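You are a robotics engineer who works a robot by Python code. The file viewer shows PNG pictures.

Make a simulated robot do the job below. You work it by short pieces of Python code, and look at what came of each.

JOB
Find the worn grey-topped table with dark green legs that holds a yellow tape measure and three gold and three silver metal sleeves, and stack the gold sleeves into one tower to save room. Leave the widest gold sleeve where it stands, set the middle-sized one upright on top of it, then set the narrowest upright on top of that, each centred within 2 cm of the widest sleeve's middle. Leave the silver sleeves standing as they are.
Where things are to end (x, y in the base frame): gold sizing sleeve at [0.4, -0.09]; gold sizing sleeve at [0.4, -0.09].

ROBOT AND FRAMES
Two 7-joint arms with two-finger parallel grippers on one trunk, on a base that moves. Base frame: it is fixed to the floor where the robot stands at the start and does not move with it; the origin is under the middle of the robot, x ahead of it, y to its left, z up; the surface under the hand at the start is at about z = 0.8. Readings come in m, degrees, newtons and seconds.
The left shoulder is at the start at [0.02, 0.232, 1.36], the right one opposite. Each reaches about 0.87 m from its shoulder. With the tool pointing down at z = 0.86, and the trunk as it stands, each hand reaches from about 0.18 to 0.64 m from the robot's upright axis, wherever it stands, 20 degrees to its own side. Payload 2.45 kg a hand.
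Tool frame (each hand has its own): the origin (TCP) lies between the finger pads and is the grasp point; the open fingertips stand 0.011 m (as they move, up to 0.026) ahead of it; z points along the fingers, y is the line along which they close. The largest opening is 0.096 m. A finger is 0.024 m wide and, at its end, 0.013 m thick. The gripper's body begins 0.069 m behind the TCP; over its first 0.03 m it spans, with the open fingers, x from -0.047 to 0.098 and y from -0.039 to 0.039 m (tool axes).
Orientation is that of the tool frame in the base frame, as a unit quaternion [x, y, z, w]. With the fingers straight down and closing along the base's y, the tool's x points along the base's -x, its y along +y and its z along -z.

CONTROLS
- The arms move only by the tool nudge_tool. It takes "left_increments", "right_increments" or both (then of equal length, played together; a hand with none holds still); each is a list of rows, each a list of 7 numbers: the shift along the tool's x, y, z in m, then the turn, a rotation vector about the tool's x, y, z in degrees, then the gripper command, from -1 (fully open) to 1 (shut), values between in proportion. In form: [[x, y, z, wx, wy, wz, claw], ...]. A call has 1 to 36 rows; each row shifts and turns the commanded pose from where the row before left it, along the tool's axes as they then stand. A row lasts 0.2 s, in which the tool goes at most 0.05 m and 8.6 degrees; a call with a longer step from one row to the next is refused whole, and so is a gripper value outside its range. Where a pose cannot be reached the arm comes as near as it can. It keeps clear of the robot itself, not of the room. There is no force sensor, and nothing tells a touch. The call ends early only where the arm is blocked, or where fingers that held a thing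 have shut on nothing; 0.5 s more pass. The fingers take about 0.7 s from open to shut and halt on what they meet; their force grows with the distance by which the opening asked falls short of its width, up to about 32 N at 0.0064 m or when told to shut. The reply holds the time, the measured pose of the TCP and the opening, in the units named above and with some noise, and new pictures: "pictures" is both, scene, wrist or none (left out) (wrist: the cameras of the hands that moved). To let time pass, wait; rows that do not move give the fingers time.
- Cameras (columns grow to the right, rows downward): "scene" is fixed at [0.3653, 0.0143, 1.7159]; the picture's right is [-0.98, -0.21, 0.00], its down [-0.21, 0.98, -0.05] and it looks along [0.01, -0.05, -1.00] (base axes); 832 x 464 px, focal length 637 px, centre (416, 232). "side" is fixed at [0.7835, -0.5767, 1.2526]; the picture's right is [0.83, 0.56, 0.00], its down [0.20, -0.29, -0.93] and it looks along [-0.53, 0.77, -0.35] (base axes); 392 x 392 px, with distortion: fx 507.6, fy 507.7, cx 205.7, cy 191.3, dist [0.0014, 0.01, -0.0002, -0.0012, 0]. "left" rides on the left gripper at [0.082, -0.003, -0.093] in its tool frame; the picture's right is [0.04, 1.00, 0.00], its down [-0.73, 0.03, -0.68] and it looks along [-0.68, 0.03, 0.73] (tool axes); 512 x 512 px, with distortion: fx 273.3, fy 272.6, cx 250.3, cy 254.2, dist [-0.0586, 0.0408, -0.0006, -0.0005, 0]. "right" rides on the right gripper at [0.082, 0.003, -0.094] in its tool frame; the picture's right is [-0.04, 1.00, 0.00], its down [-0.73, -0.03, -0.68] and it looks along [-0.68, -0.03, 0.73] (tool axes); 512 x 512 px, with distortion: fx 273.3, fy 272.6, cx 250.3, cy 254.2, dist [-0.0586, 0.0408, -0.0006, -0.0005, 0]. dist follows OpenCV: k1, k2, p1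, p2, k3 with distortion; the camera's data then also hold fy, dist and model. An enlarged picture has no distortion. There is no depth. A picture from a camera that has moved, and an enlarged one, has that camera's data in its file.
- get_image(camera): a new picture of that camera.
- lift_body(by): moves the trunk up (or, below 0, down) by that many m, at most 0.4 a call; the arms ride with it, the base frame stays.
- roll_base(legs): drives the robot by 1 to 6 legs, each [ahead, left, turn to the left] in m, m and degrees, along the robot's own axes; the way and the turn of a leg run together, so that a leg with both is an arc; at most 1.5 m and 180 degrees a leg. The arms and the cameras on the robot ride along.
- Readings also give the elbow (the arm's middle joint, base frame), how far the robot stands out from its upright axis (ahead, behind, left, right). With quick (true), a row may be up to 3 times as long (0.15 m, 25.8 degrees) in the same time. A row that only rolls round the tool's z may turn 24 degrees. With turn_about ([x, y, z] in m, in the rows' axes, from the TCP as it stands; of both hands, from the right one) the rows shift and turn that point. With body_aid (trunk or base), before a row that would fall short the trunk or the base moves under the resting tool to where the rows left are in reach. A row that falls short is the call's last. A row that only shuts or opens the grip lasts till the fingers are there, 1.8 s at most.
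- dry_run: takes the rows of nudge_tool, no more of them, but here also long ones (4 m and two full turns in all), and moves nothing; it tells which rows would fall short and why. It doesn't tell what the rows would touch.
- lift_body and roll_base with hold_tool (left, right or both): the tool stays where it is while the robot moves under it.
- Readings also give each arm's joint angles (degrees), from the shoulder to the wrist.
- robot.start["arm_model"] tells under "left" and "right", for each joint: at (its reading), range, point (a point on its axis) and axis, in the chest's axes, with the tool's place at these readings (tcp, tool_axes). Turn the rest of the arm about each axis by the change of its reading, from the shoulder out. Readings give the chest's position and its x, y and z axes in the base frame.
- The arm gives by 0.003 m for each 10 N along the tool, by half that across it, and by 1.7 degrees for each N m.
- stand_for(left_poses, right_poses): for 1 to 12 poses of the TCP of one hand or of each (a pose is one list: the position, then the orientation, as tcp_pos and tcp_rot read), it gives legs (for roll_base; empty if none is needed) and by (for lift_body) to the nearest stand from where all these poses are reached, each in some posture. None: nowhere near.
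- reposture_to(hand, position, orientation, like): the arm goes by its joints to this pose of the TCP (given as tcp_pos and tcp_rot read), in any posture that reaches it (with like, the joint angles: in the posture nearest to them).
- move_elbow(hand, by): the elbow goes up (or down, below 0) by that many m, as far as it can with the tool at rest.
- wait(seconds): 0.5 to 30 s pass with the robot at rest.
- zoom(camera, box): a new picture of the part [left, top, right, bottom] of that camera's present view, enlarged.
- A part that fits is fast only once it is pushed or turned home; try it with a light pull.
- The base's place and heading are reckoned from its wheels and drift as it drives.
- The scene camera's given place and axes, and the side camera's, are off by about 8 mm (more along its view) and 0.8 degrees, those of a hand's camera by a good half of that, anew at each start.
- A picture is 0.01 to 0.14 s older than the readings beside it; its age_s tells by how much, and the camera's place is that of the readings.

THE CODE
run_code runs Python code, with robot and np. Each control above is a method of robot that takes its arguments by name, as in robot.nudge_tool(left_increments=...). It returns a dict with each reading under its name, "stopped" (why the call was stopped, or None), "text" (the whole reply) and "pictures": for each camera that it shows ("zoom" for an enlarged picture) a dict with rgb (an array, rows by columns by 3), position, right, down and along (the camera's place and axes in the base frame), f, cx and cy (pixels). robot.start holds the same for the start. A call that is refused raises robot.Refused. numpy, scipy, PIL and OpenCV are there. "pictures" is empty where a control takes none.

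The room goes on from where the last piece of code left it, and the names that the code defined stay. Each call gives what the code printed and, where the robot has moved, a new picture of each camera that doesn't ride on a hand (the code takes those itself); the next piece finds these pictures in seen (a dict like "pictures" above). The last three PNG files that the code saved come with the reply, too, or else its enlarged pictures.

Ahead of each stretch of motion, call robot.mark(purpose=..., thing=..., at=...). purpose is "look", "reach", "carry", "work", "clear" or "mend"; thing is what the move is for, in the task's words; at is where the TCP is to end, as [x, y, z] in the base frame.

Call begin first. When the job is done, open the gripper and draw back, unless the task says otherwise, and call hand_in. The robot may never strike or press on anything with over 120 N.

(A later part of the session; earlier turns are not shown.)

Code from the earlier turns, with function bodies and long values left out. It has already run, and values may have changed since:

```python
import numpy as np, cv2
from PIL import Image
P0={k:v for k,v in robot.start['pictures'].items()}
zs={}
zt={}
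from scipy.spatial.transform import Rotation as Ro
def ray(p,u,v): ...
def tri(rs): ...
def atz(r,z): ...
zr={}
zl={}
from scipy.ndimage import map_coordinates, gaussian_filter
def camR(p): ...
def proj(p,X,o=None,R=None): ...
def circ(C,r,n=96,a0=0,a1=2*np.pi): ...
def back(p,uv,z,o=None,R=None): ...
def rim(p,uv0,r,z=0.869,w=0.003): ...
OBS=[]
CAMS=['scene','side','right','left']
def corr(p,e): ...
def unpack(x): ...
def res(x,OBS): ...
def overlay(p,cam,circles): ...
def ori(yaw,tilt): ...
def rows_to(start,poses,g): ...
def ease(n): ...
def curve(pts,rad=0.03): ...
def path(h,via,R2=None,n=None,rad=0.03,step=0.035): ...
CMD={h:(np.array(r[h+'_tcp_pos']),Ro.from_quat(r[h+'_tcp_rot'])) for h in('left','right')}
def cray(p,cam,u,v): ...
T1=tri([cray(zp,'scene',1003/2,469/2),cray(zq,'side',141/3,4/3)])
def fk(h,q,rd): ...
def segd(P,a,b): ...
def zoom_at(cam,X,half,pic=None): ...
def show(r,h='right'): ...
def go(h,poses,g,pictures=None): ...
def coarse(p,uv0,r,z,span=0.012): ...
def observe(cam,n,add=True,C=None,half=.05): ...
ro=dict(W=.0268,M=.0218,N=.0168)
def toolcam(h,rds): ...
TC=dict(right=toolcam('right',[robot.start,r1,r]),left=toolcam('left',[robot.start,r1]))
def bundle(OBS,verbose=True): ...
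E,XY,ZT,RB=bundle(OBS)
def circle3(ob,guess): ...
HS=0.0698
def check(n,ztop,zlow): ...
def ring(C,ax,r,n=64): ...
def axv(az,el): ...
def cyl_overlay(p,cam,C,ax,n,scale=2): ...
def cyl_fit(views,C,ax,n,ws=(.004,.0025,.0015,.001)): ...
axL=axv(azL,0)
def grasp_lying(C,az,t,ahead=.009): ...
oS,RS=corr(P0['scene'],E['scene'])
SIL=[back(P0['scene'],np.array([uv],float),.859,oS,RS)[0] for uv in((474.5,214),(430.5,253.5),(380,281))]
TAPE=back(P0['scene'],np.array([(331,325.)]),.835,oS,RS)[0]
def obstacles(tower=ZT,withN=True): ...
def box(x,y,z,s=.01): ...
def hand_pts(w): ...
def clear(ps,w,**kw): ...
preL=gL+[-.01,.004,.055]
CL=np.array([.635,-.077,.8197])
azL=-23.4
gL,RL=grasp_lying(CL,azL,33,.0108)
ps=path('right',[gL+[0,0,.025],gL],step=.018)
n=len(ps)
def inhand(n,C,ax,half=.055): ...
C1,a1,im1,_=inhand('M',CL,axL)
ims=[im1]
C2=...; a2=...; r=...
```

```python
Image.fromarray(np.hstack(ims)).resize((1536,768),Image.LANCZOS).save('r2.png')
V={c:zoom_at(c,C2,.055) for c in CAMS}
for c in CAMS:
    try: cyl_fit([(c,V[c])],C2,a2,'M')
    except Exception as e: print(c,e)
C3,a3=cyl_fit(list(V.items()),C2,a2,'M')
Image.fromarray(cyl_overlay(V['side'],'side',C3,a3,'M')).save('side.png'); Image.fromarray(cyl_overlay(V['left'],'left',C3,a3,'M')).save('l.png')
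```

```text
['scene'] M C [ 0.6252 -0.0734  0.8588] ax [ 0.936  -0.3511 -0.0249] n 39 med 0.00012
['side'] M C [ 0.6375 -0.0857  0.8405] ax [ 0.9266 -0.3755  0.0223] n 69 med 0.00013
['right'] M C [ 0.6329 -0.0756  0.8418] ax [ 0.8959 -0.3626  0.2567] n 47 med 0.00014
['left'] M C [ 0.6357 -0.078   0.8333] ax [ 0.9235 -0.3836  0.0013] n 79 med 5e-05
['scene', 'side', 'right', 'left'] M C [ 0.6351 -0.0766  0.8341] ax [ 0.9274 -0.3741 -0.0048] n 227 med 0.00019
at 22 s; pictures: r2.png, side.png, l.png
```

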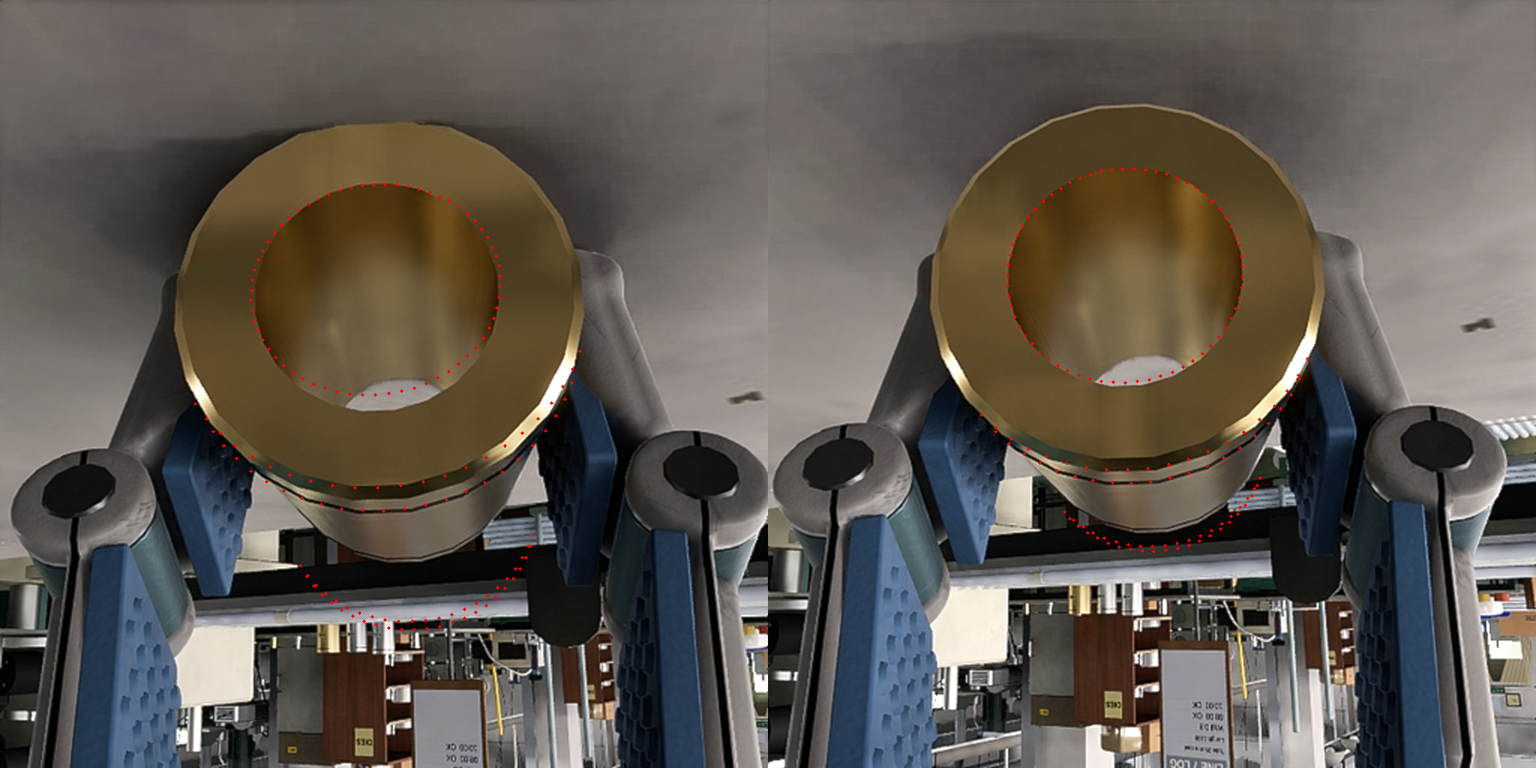

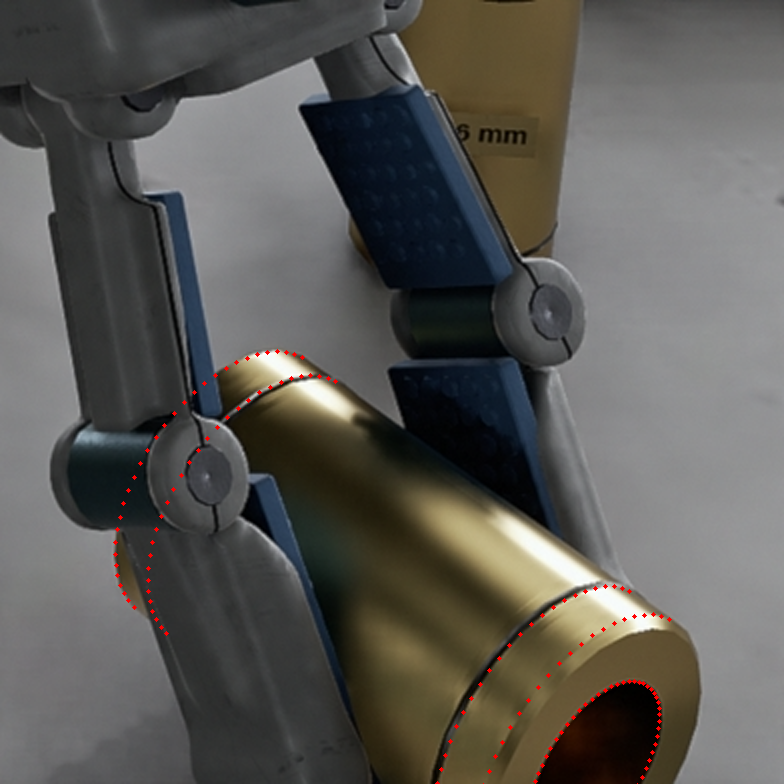

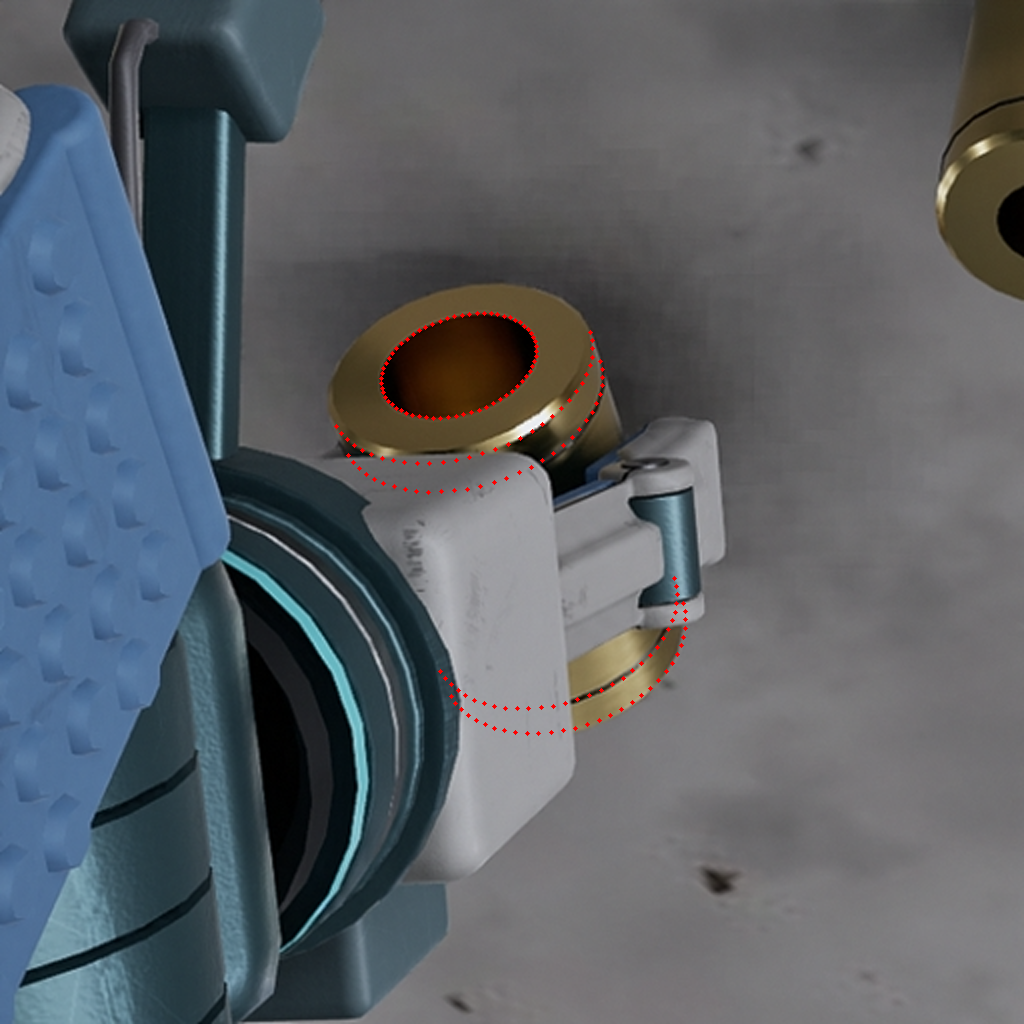

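```python
def path_yt(via,yt0,yt1,n,rad=.05,h='right'):
    c,s=curve([CMD[h][0],*via],rad); out=[]
    for t in ease(n):
        out.append((np.array([np.interp(t*s[-1],s,c[:,k]) for k in range(3)]),ori(*(np.array(yt0)+t*(np.array(yt1)-yt0)))))
    return out
offM=RL.inv().apply(np.array([.6353,-.0772,.833])-CMD['right'][0]); print(offM)
ps=path_yt([[.605,-.08,.89],[.47,-.13,.92]],(azL,33),(-65,-57),24)
clear(ps,.044)
RP=ori(-65,-57); tM=np.array([*XY['W'],ZT+HS/2])-RP.apply(offM); print(tM); clear([(tM,RP)],.08)
d=robot.dry_run(right_increments=rows_to(CMD['right'],ps+[(tM+[0,0,.02],RP),(tM,RP)],1)); print(d['text'])
if 'every row is in reach' in d['text']:
    robot.mark(purpose='carry',thing='middle-sized gold sleeve',at=[float(v) for v in tM])
    r=go('right',ps,1,'wrist'); Cn=CMD['right'][0]+CMD['right'][1].apply(offM)
    V={c:zoom_at(c,Cn,.055) for c in CAMS}
    Image.fromarray(V['left']['rgb']).resize((1024,1024),Image.LANCZOS).save('l.png')
    Image.fromarray(V['side']['rgb']).resize((784,784),Image.LANCZOS).save('side.png')
    Image.fromarray(np.hstack([r['pictures']['right']['rgb'],V['right']['rgb']])).save('r.png')
```

```text
[-0.001  -0.0001  0.0099]
{'table': (0.014, 'fing', 0), 'W': (0.037, 'fing', 22), 'tape': (0.074, 'cam', 0), 'post': (0.19, 'wrist', 0), 'S0': (0.124, 'fing', 23), 'S1': (0.119, 'cam', 0), 'S2': (0.083, 'cam', 0), 'N': (0.058, 'body', 0)}
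[ 0.4036 -0.096   0.91  ]
{'table': (0.09, 'fing', 0), 'W': (0.024, 'fing', 0), 'tape': (0.133, 'fing', 0), 'post': (0.153, 'fing', 0), 'S0': (0.05, 'fing', 0), 'S1': (0.079, 'fing', 0), 'S2': (0.095, 'fing', 0), 'N': (0.171, 'fing', 0)}
every row is in reach
{'stopped': None, 'time_s': 27.5, 'right_tcp_pos': [0.4701, -0.1296, 0.9221], 'right_tcp_rot': [0.474, 0.742, 0.255, -0.401], 'right_width': 0.0409, 'right_joint angles': [43.2, 27.6, -55.0, 55.8, -71.7, 84.9, -105.4], 'left_elbow': [0.2652, 0.4737, 1.3482], 'right_elbow': [0.2451, -0.3691, 1.1423], 'chest position': [0.0063, 0.0008, 1.3582], 'robot x, y, heading': [-0.0028, -0.0013, -0.1]}
cmd [ 0.47 -0.13  0.92] rot err [-0.3017 -0.0313 -0.0884]
at 27 s; pictures: scene, side, l.png, side.png, r.png
```

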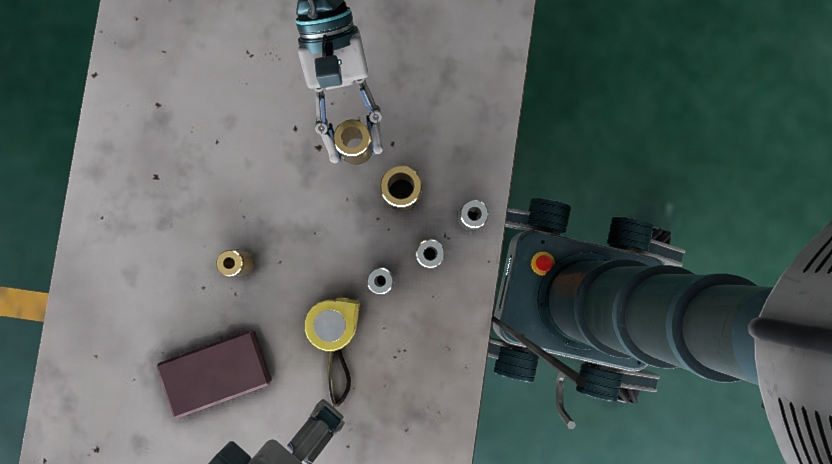

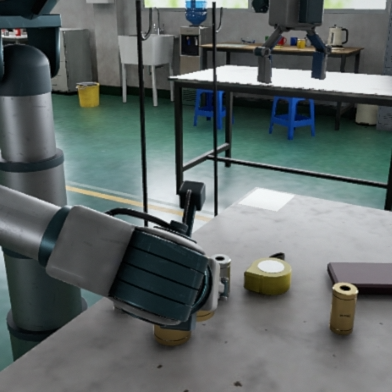

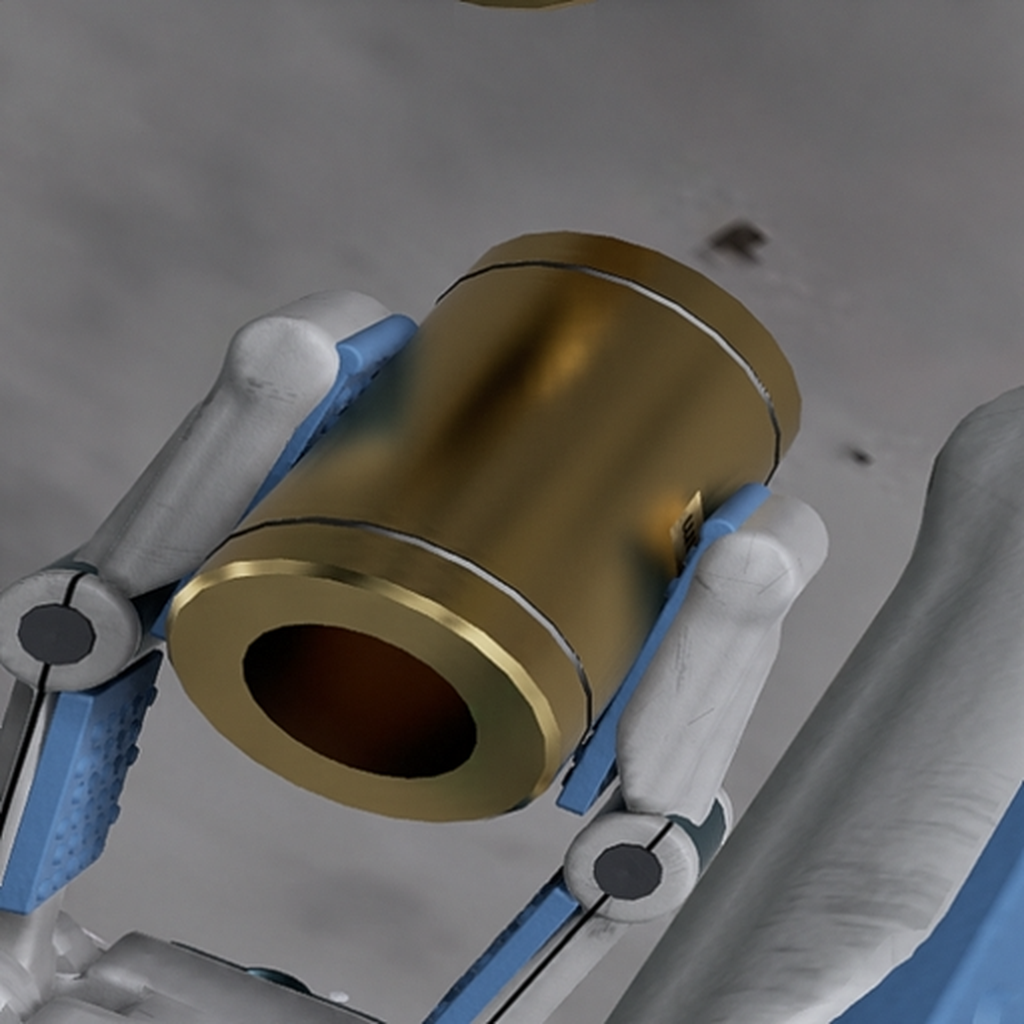

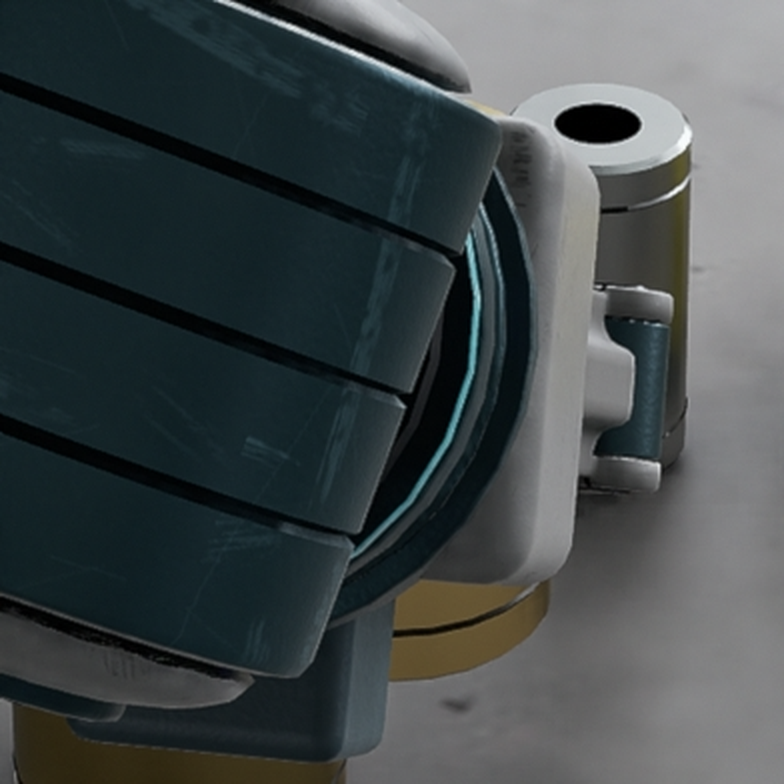

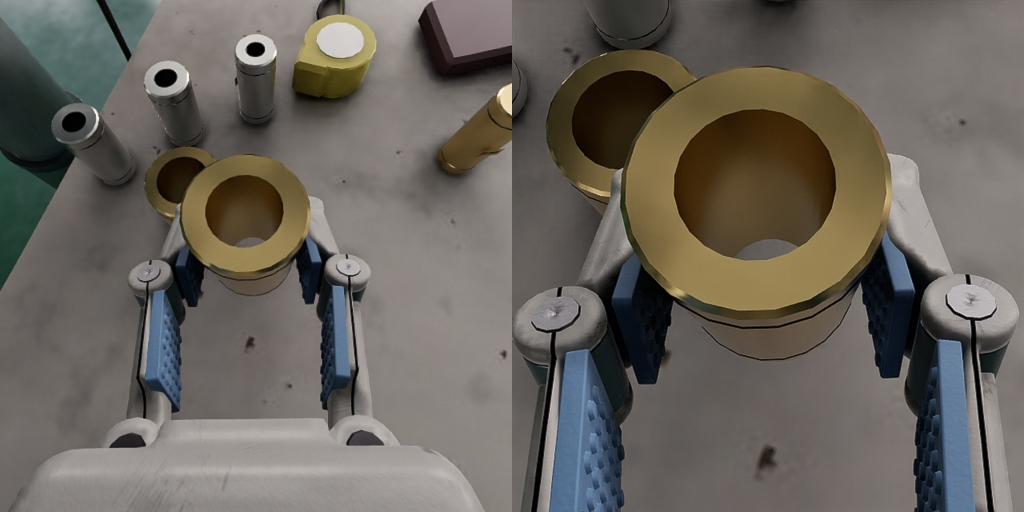

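```python
up=np.array([0,0,1.])
FT={c:cyl_fit([(c,V[c])],Cn,up,'M') for c in('scene','left','right')}
C4,a4=cyl_fit([(c,V[c]) for c in('scene','left','right')],Cn,up,'M'); print('expected',Cn)
def label_view(p,cam,C,az,rr,s=30000):
    o,R=corr(p,E[cam]); nrm=axv(az,0); t=axv(az+90,0)
    uu,vv=np.meshgrid(np.arange(-.015,.015,1/s),np.arange(.008,-.008,-1/s))
    uv=proj(p,C+rr*nrm+np.outer(uu.ravel(),t)+np.outer(vv.ravel(),up),o,R)-.5
    return cv2.remap(p['rgb'],uv[:,0].reshape(uu.shape).astype('f4'),uv[:,1].reshape(uu.shape).astype('f4'),cv2.INTER_CUBIC)
Image.fromarray(label_view(V['left'],'left',FT['left'][0],55,.0225)).save('l.png')
Image.fromarray(label_view(zs['N'],'side',np.array([*XY['N'],ZT-HS/2]),-60,.0175)).save('side.png')
Image.fromarray(np.hstack([cyl_overlay(V[c],c,C4,a4,'M') for c in('right','left')])).resize((1536,768),Image.LANCZOS).save('r.png')
```

```text
['scene'] M C [ 0.4659 -0.1214  0.9199] ax [-0.0006 -0.0102  0.9999] n 36 med 2e-05
['left'] M C [ 0.4664 -0.1214  0.9164] ax [-0.0121  0.007   0.9999] n 102 med 7e-05
['right'] M C [ 0.4657 -0.1217  0.9149] ax [-0.0131  0.0014  0.9999] n 72 med 1e-05
['scene', 'left', 'right'] M C [ 0.4665 -0.122   0.916 ] ax [-0.015   0.0043  0.9999] n 205 med 0.0002
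expected [ 0.4667 -0.123   0.9138]
at 27 s; pictures: l.png, side.png, r.png
```

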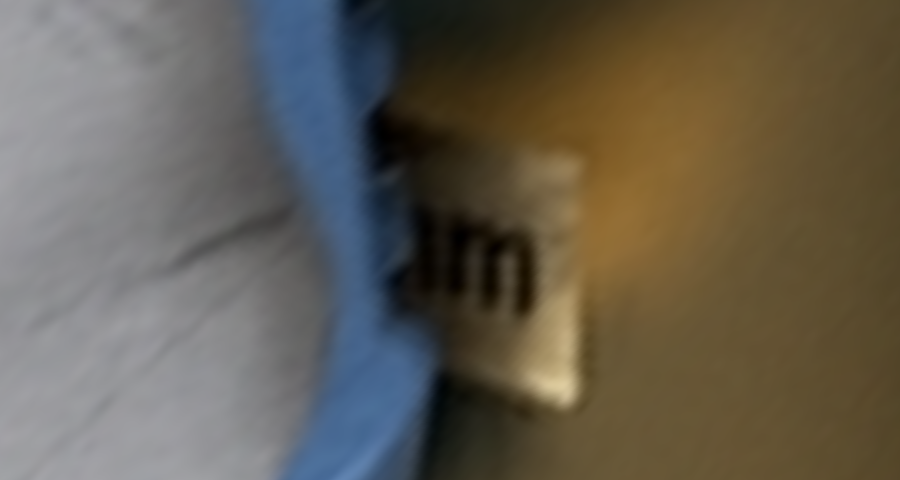

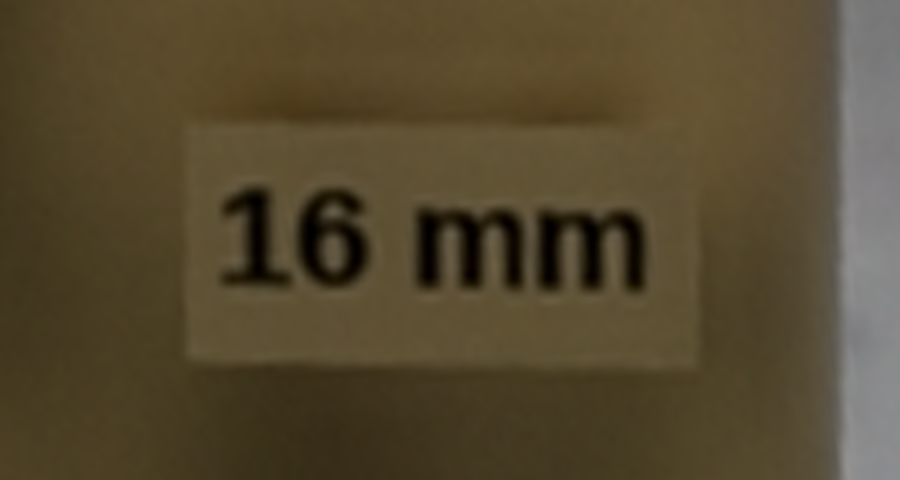

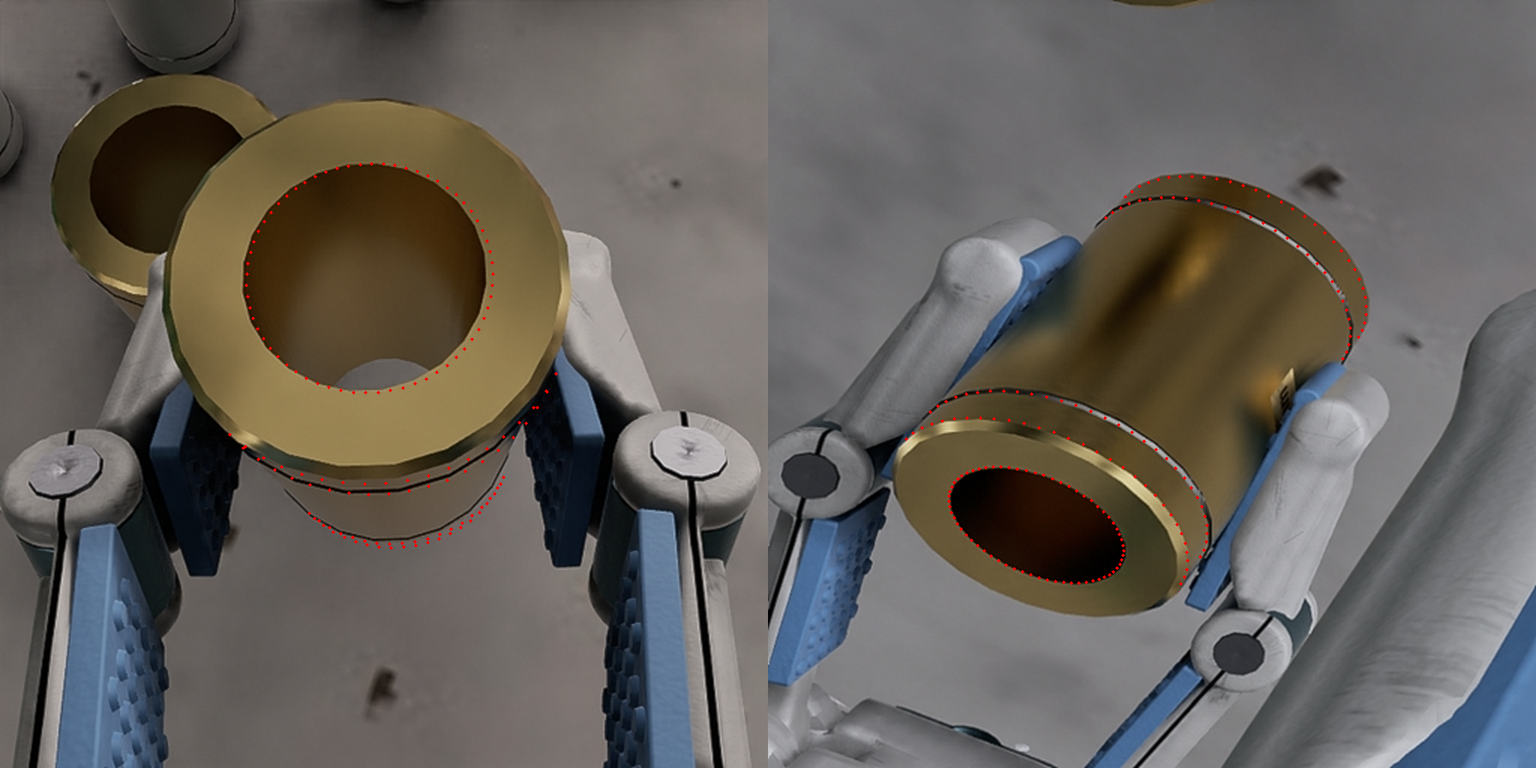

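```python
CW=np.array([*XY['W'],ZT-HS/2])
VW={c:zoom_at(c,CW,.06) for c in('scene','left')}
FW={c:cyl_fit([(c,VW[c])],CW,up,'W') for c in VW}; CW2,aW2=cyl_fit(list(VW.items()),CW,up,'W')
cyl_fit([('side',zs['W'])],CW,up,'W'); cyl_fit([('right',zr['W'])],CW,up,'W')
C5,a5=cyl_fit([(c,V[c]) for c in('scene','left')],Cn,up,'M')
pC,RC=CMD['right']; offM=RC.inv().apply(np.array([.466,-.1215,.9155])-pC)
aM=FT['left'][1]-(FW['left'][1]-up)*.5; aM/=np.linalg.norm(aM)
RP=Ro.from_rotvec(np.cross(aM,up))*RC; print('lean fix',np.degrees(np.cross(aM,up)))
tM=np.array([*XY['W'],ZT+HS/2])-RP.apply(offM)
r=go('right',path('right',[(pC+tM)/2*[1,1,0]+[0,0,pC[2]+.006],tM+[.006,-.003,.014],tM+[0,0,.006]],RP,n=9),1)
Cn=CMD['right'][0]+RP.apply(offM); V={c:zoom_at(c,Cn-[0,0,.01*(c=='left')],.06) for c in('scene','left','right')}
FT={c:cyl_fit([(c,V[c])],Cn,up,'M') for c in V}; C5,a5=cyl_fit([(c,V[c]) for c in('scene','left')],Cn,up,'M'); print('expected',Cn,'rel',C5-CW2)
Image.fromarray(V['left']['rgb']).resize((1024,1024),Image.LANCZOS).save('l.png'); Image.fromarray(V['scene']['rgb']).save('top.png'); Image.fromarray(V['right']['rgb']).save('r.png')
```

```text
['scene'] W C [ 0.4003 -0.0889  0.8342] ax [-0.0033 -0.0017  1.    ] n 72 med 5e-05
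['left'] W C [ 0.4003 -0.0877  0.8359] ax [-0.0037  0.0032  1.    ] n 87 med 4e-05
['scene', 'left'] W C [ 0.4005 -0.089   0.8345] ax [-0.0051  0.0029  1.    ] n 158 med 9e-05
['side'] W C [ 0.3996 -0.0883  0.8335] ax [-0.0042  0.003   1.    ] n 123 med 0.00012
['right'] W C [ 0.3995 -0.0898  0.8345] ax [-0.0027 -0.0012  1.    ] n 87 med 5e-05
['scene', 'left'] M C [ 0.4669 -0.1227  0.9153] ax [-0.0109  0.0037  0.9999] n 136 med 5e-05
lean fix [ 0.3081  0.5883 -0.    ]
{'stopped': None, 'time_s': 29.5, 'right_tcp_pos': [0.4037, -0.0962, 0.9149], 'right_tcp_rot': [0.474, 0.738, 0.256, -0.407], 'right_width': 0.0409, 'right_joint angles': [34.7, 33.2, -55.6, 75.1, -72.9, 76.6, -96.9], 'left_elbow': [0.2652, 0.4737, 1.3482], 'right_elbow': [0.2043, -0.4002, 1.1222], 'chest position': [0.006, 0.001, 1.3582], 'robot x, y, heading': [-0.0028, -0.0013, -0.1]}
cmd [ 0.4043 -0.0975  0.9141] rot err [-0.0839  0.0206 -0.1742]
['scene'] M C [ 0.4003 -0.0899  0.9081] ax [0.0025 0.0002 1.    ] n 72 med 4e-05
['left'] M C [ 0.4    -0.0887  0.9103] ax [ 0.0016 -0.0081  1.    ] n 91 med 4e-05
['right'] M C [ 0.3994 -0.0881  0.9093] ax [ 0.0021 -0.0131  0.9999] n 72 med 1e-05
['scene', 'left'] M C [ 0.4001 -0.0894  0.9097] ax [ 0.0035 -0.0094  0.9999] n 163 med 5e-05
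expected [ 0.4002 -0.089   0.9097] rel [-0.0004 -0.0004  0.0752]
at 30 s; pictures: scene, side, l.png, top.png, r.png
```

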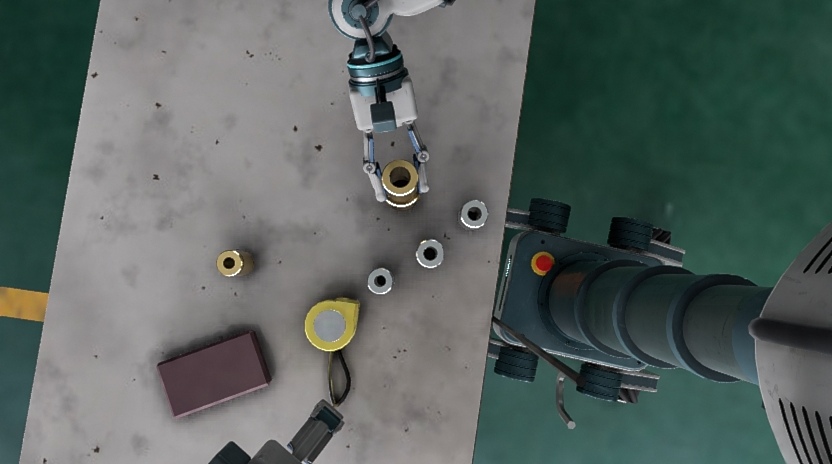

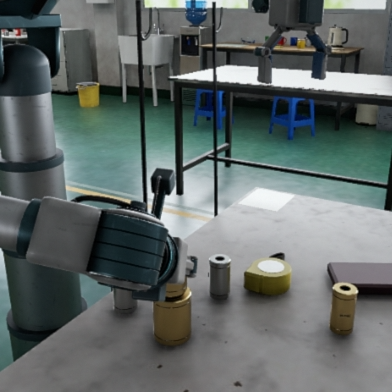

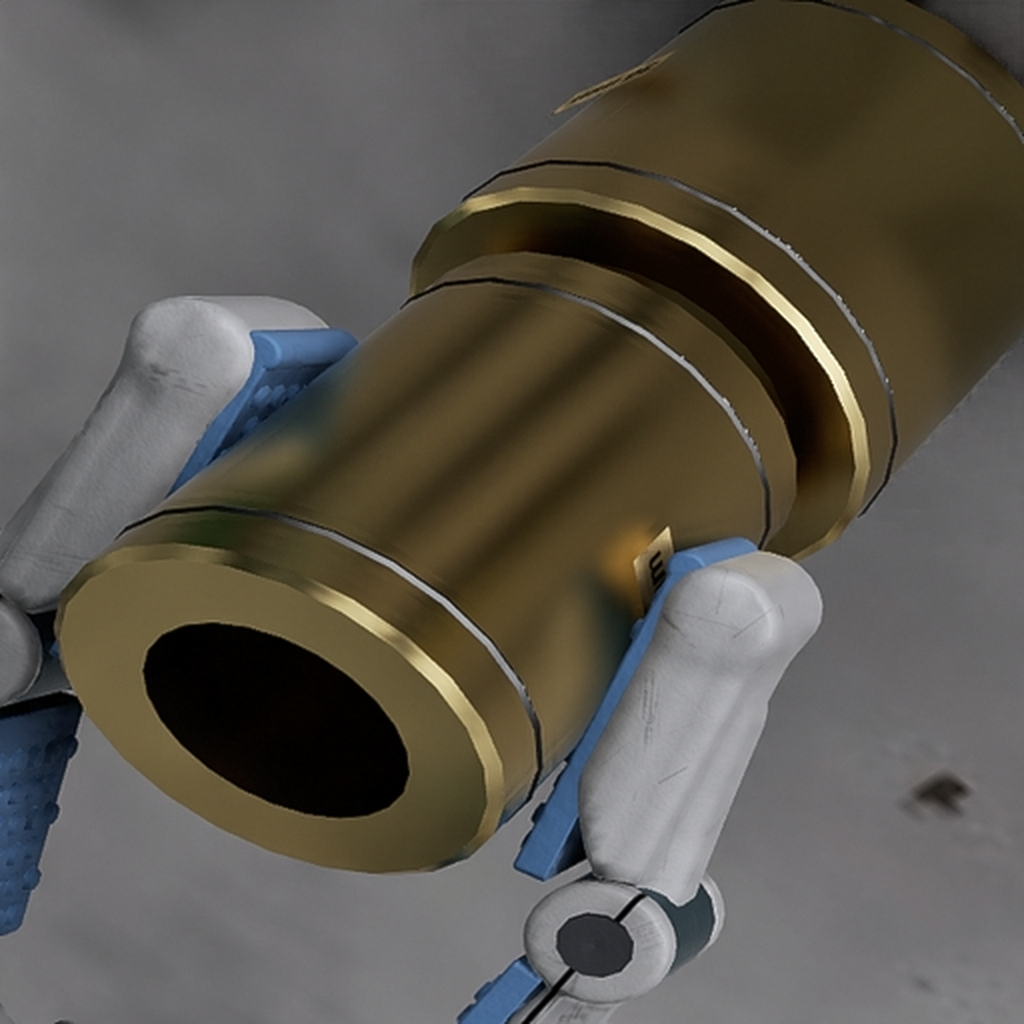

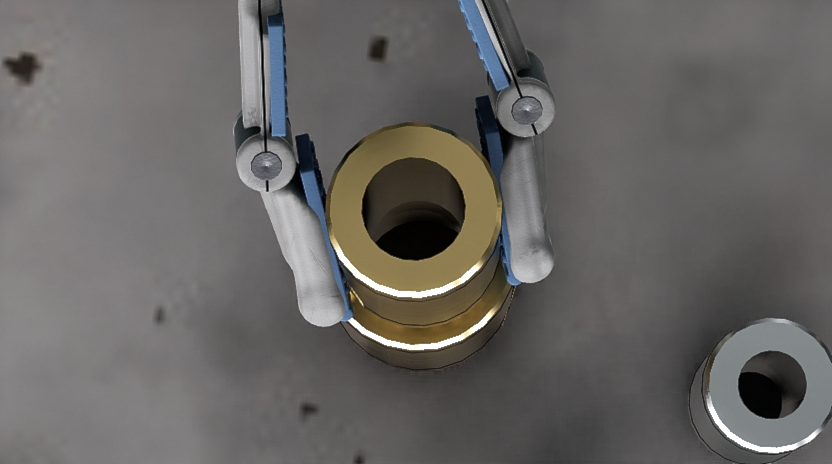

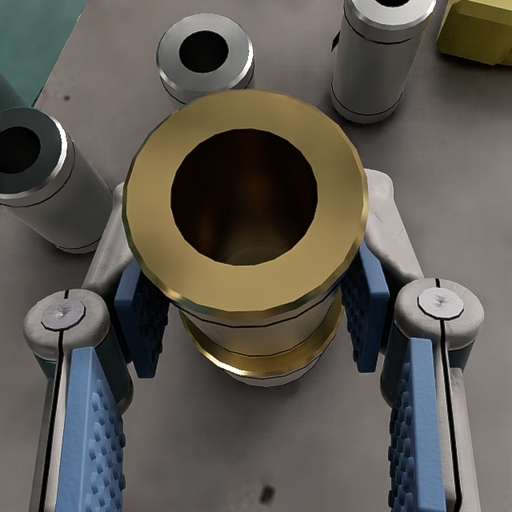

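```python
RP2=Ro.from_rotvec(np.cross([.003,-.007,1],up))*RP
tM2=CMD['right'][0]+RP.apply(offM)-RP2.apply(offM)+[.0003,.0002,-.0062]
r=go('right',path('right',[tM2],RP2,n=4),1)
Cn=np.array([*XY['W'],ZT+HS/2]); V={c:zoom_at(c,Cn-[0,0,.025*(c=='left')],.075) for c in('scene','left','right')}
C5,a5=cyl_fit([(c,V[c]) for c in('scene','left')],Cn,up,'M'); CW3,_=cyl_fit([('left',V['left'])],CW,up,'W',ws=(.002,.001)); print('rel',C5-CW2)
Image.fromarray(V['left']['rgb']).resize((1024,1024),Image.LANCZOS).save('l.png')
Image.fromarray(zoom_at('side',[*XY['W'],ZT],.04)['rgb']).resize((784,784),Image.LANCZOS).save('side.png')
```

```text
{'stopped': None, 'time_s': 30.5, 'right_tcp_pos': [0.4045, -0.0955, 0.9106], 'right_tcp_rot': [0.474, 0.739, 0.254, -0.406], 'right_width': 0.0409, 'right_joint angles': [34.8, 32.7, -55.9, 74.0, -73.3, 76.6, -97.4], 'left_elbow': [0.2652, 0.4737, 1.3482], 'right_elbow': [0.209, -0.3977, 1.1215], 'chest position': [0.0049, 0.0004, 1.3588], 'robot x, y, heading': [-0.0028, -0.0013, -0.1]}
cmd [ 0.4045 -0.0972  0.908 ] rot err [ 0.0646  0.1693 -0.0565]
['scene', 'left'] M C [ 0.4007 -0.0888  0.9063] ax [-0.0009  0.0033  1.    ] n 161 med 9e-05
['left'] W C [ 0.3936 -0.0863  0.845 ] ax [0.1685 0.1353 0.9764] n 9 med 8e-05
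rel [0.0002 0.0002 0.0718]
at 31 s; pictures: scene, side, l.png, side.png
```

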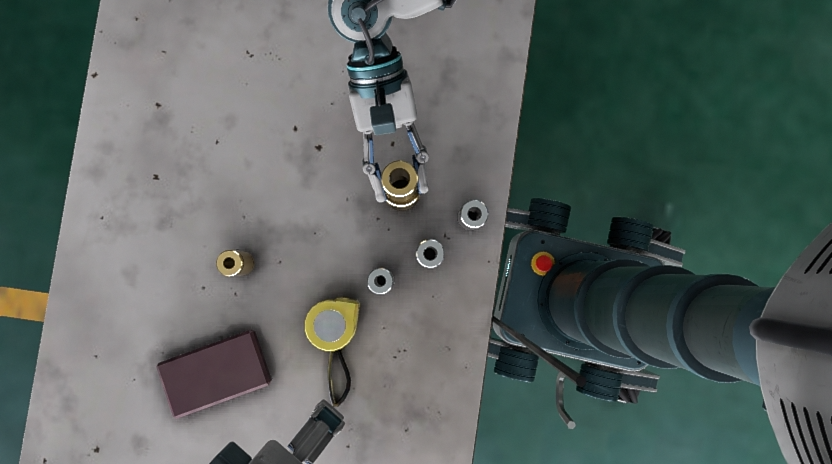

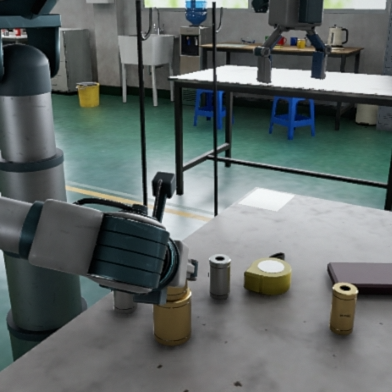

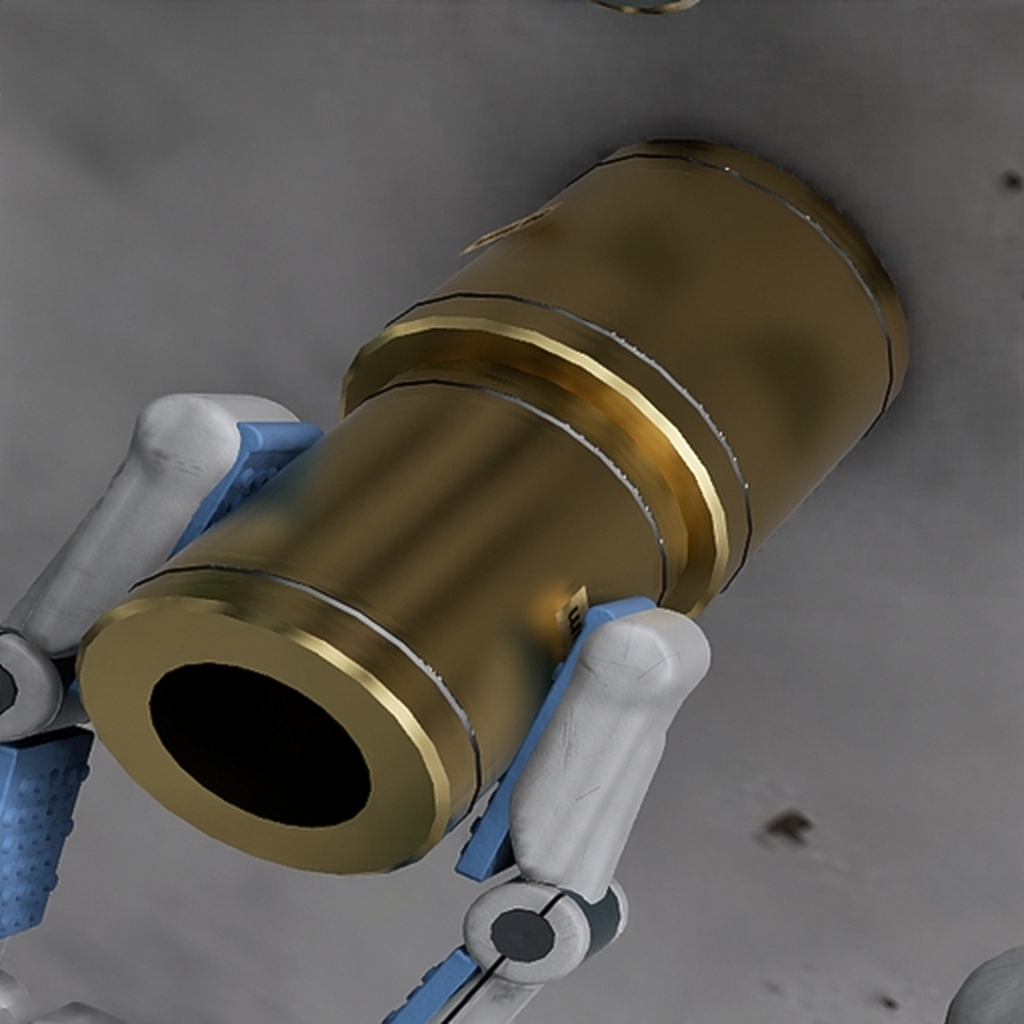

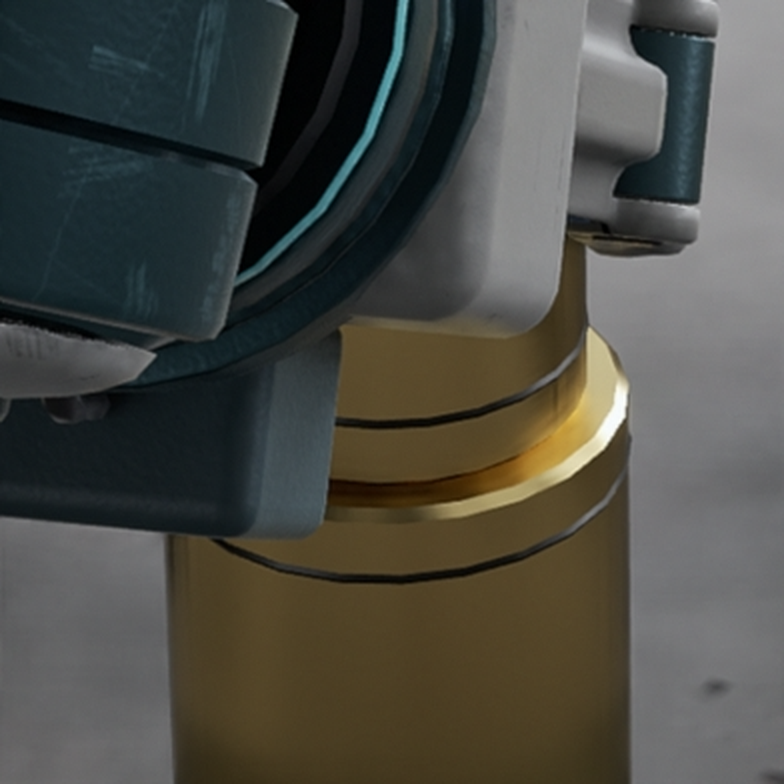

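```python
A_,_=cyl_fit([('left',V['left'])],CW,up,'W'); B_,_=cyl_fit([('left',V['left'])],Cn,up,'M'); print('rel',B_-A_)
# facing of the narrow sleeve's label, from its two upright edges in the side picture
o,R=corr(zs['N'],E['side']); CN,_=cyl_fit([('side',zs['N'])],[*XY['N'],ZT-HS/2],up,'N')
for az in range(-70,-45,3):
    print(az,[np.round(proj(zs['N'],CN+.0172*axv(az,0)+s*.0085*axv(az+90,0),o,R)[0]+[784,0],1) for s in(-1,1)])
# corners of the bore polygon from above
for n in 'MN':
    ob=[q for q in OBS if q['cam']=='scene' and q['n']==n][0]; o,R=corr(ob['p'],E['scene']); B=back(ob['p'],ob['pts'],ZT,o,R)[:,:2]; B-=B.mean(0)
    a=np.arctan2(B[:,1],B[:,0]); rr=np.hypot(*B.T); rr-=rr.mean()
    print(n,[(k,round(abs((rr*np.exp(1j*k*a)).mean())*1e6),round(np.degrees(np.angle((rr*np.exp(1j*k*a)).mean()))/k,1)) for k in(12,16,20,24)])
print('M label edge',tri([cray(zs['M'],'side',681-392,219),cray(zl['M'],'left',877-512,308)])[0][:2]-XY['M'])
print('N label edge',atz(cray(zt['N'],'scene',1024-800+216,150.5),ZT-HS/2)[:2]-XY['N'])
```

```text
['left'] W C [ 0.3961 -0.0641  0.8715] ax [-0.0392  0.0404  0.9984] n 32 med 0.00033
['left'] M C [ 0.4008 -0.09    0.9052] ax [-0.0016  0.002   1.    ] n 89 med 4e-05
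rel [ 0.0047 -0.0259  0.0337]
['side'] N C [0.5921 0.072  0.8257] ax [ 0.0068 -0.0283  0.9996] n 119 med 0.00017
-70 [array([945.4, 237.1]), array([1013.5,  246.6])]
-67 [array([949. , 238.6]), array([1017.1,  246.1])]
-64 [array([952.7, 239.9]), array([1020.5,  245.5])]
-61 [array([956.5, 241.1]), array([1023.9,  244.7])]
-58 [array([960.3, 242.2]), array([1027.1,  243.8])]
-55 [array([964.3, 243.3]), array([1030.1,  242.9])]
-52 [array([968.2, 244.2]), array([1033. ,  241.8])]
-49 [array([972.2, 245. ]), array([1035.8,  240.6])]
-46 [array([976.3, 245.7]), array([1038.4,  239.4])]
M [(12, 2, np.float64(14.4)), (16, 1, np.float64(6.3)), (20, 1, np.float64(-9.0)), (24, 21, np.float64(-6.5))]
N [(12, 1, np.float64(-0.2)), (16, 2, np.float64(1.4)), (20, 3, np.float64(5.1)), (24, 8, np.float64(-1.8))]
M label edge [0.0171 0.0193]
N label edge [ 0.002  -0.0191]
at 31 s; pictures: none, as the robot has not moved
```

```python
def groove_z(p,cam,xy,rr,z0,w=.003,azs=None):
    o,R=corr(p,E[cam]); g=gaussian_filter(np.log(p['rgb'].astype(float)[:,:,:2].mean(2)+20),.6); out=[]
    az0=np.degrees(np.arctan2(o[1]-xy[1],o[0]-xy[0]))
    for az in az0+np.array(azs if azs is not None else range(-10,41,5)):
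        t=z0+np.linspace(-w,w,121); uv=proj(p,np.array([*xy,0])+rr*axv(az,0)+np.outer(t,up),o,R)
        out.append(t[np.argmin(map_coordinates(g,(uv-.5).T[::-1],order=3))])
    return np.array(out)
zz=zoom_at('side',[*XY['W'],ZT],.04)
a=groove_z(zz,'side',XY['W'],ro['W'],ZT-.008); b=groove_z(zz,'side',XY['W'],ro['M'],ZT+.009); print(a,b,np.median(b)-np.median(a))
print('W grooves',np.median(groove_z(zs['W'],'side',XY['W'],ro['W'],ZT-.008)),np.median(groove_z(zs['W'],'side',XY['W'],ro['W'],ZT-.062)))
print('M grooves',np.median(groove_z(zs['M'],'side',XY['M'],ro['M'],ZT-.008)),np.median(groove_z(zs['M'],'side',XY['M'],ro['M'],ZT-.062)))
p=V['right']; print('tcp by camera',np.array(p['position'])-camR(p)@TC['right'][1].T@TC['right'][0],CMD['right'][0])
cyl_fit([('right',V['right'])],Cn,up,'M'); cyl_fit([('left',V['left'])],B_-[0,0,HS+.001],up,'W',ws=(.0025,.0015,.001))
Image.fromarray(robot.zoom(camera='side',box=[150,272,200,322])['pictures']['zoom']['rgb']).resize((1176,1176),Image.LANCZOS).save('side.png')
```

```text
[0.8604 0.8605 0.8605 0.8606 0.8605 0.8604 0.8606 0.8606 0.8603 0.8603
 0.8603] [0.8775 0.8774 0.8776 0.8774 0.8774 0.8773 0.8773 0.8771 0.8773 0.8771
 0.8769] 0.01685000000000003
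W grooves 0.8605183346952914 0.8073183346952912
M grooves 0.8609183346952913 0.8076183346952913
tcp by camera [ 0.4045 -0.0955  0.9119] [ 0.4045 -0.0972  0.908 ]
['right'] M C [ 0.4002 -0.0877  0.9051] ax [-0.0007  0.0014  1.    ] n 72 med 1e-05
['left'] W C [ 0.3982 -0.0751  0.8556] ax [-0.0077  0.0438  0.999 ] n 20 med 0.00011
at 31 s; pictures: side.png
```

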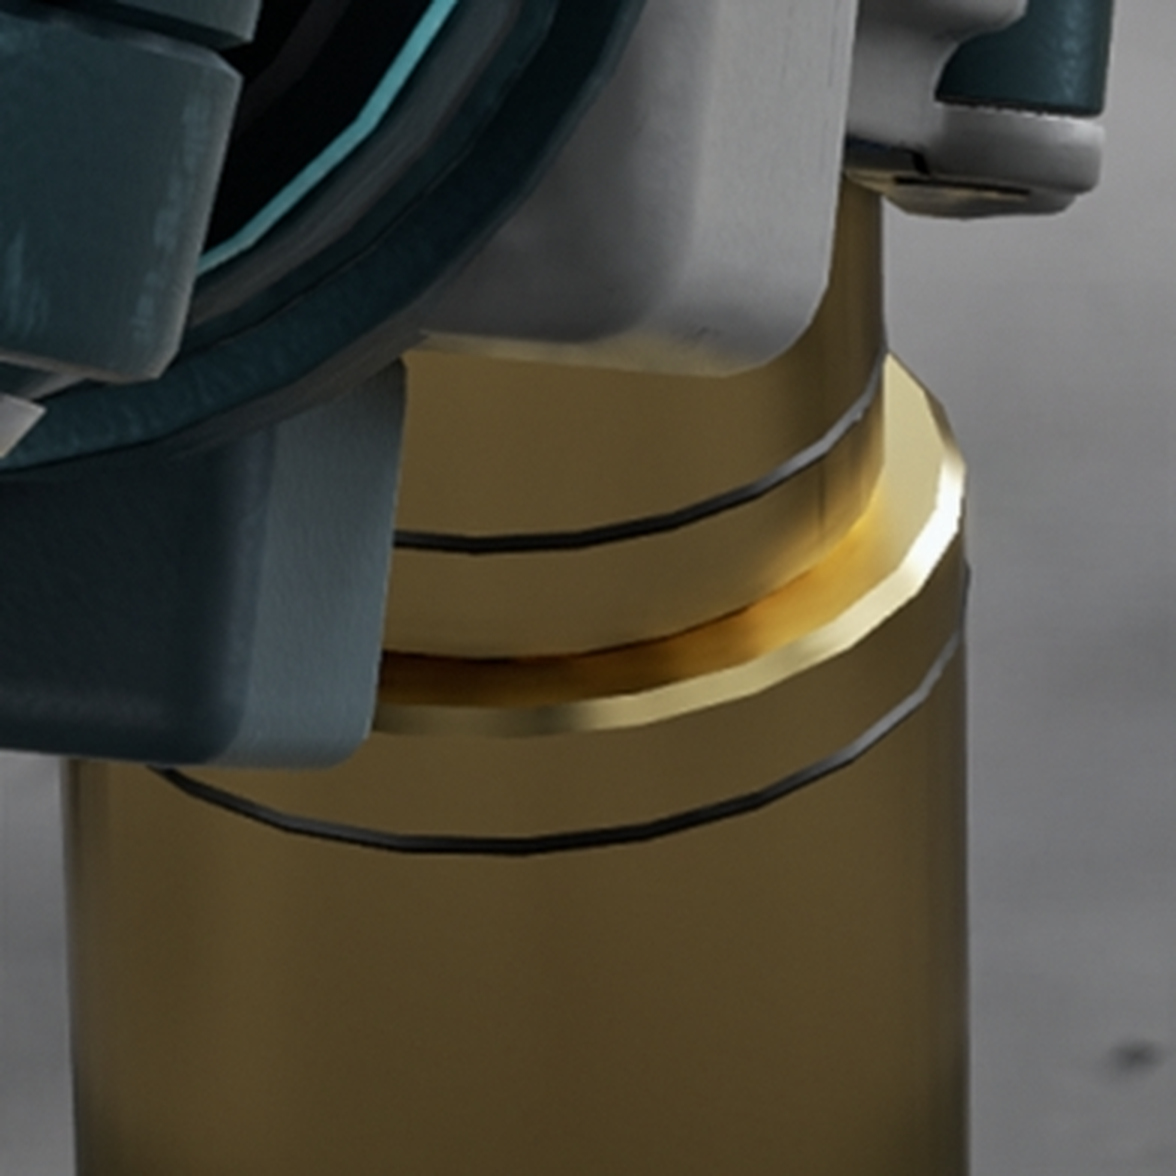

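```python
Image.fromarray(np.hstack([label_view(V['left'],'left',B_,az,.0223,15000) for az in(40,55,70)])).save('l.png')
pC,RC=CMD['right']; outM=pC+RC.apply([0,0,-.065])
robot.mark(purpose='clear',thing='middle-sized gold sleeve',at=[float(v) for v in outM])
ps=path('right',[outM],step=.02)
r=go('right',[(pC,RC)]*2+ps,[0.0,-.45]+[-.45]*len(ps),'wrist')
V={c:zoom_at(c,Cn,.06) for c in CAMS}
for c in ('scene','right'): cyl_fit([(c,V[c])],Cn,up,'M')
CM,aM=cyl_fit([(c,V[c]) for c in('scene','left','right')],Cn,up,'M')
Image.fromarray(r['pictures']['right']['rgb']).save('r.png'); Image.fromarray(V['scene']['rgb']).save('top.png')
```

```text
{'stopped': None, 'time_s': 33.3, 'right_tcp_pos': [0.4282, -0.1459, 0.9454], 'right_tcp_rot': [0.474, 0.739, 0.254, -0.406], 'right_width': 0.0694, 'right_joint angles': [38.1, 36.7, -53.5, 72.5, -69.9, 82.6, -98.7], 'left_elbow': [0.2652, 0.4737, 1.3482], 'right_elbow': [0.2168, -0.4173, 1.1411], 'chest position': [0.0049, 0.0001, 1.3588], 'robot x, y, heading': [-0.0028, -0.0013, -0.1]}
cmd [ 0.4278 -0.1466  0.9433] rot err [ 0.0646  0.1693 -0.0565]
['scene'] M C [ 0.4007 -0.0889  0.904 ] ax [ 0.0019 -0.0045  1.    ] n 72 med 5e-05
['right'] M C [ 0.4007 -0.088   0.9051] ax [-0.0005 -0.0018  1.    ] n 104 med 7e-05
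['scene', 'left', 'right'] M C [ 0.4008 -0.0886  0.9061] ax [-0.0023 -0.0066  1.    ] n 268 med 9e-05
at 33 s; pictures: scene, side, l.png, r.png, top.png
```

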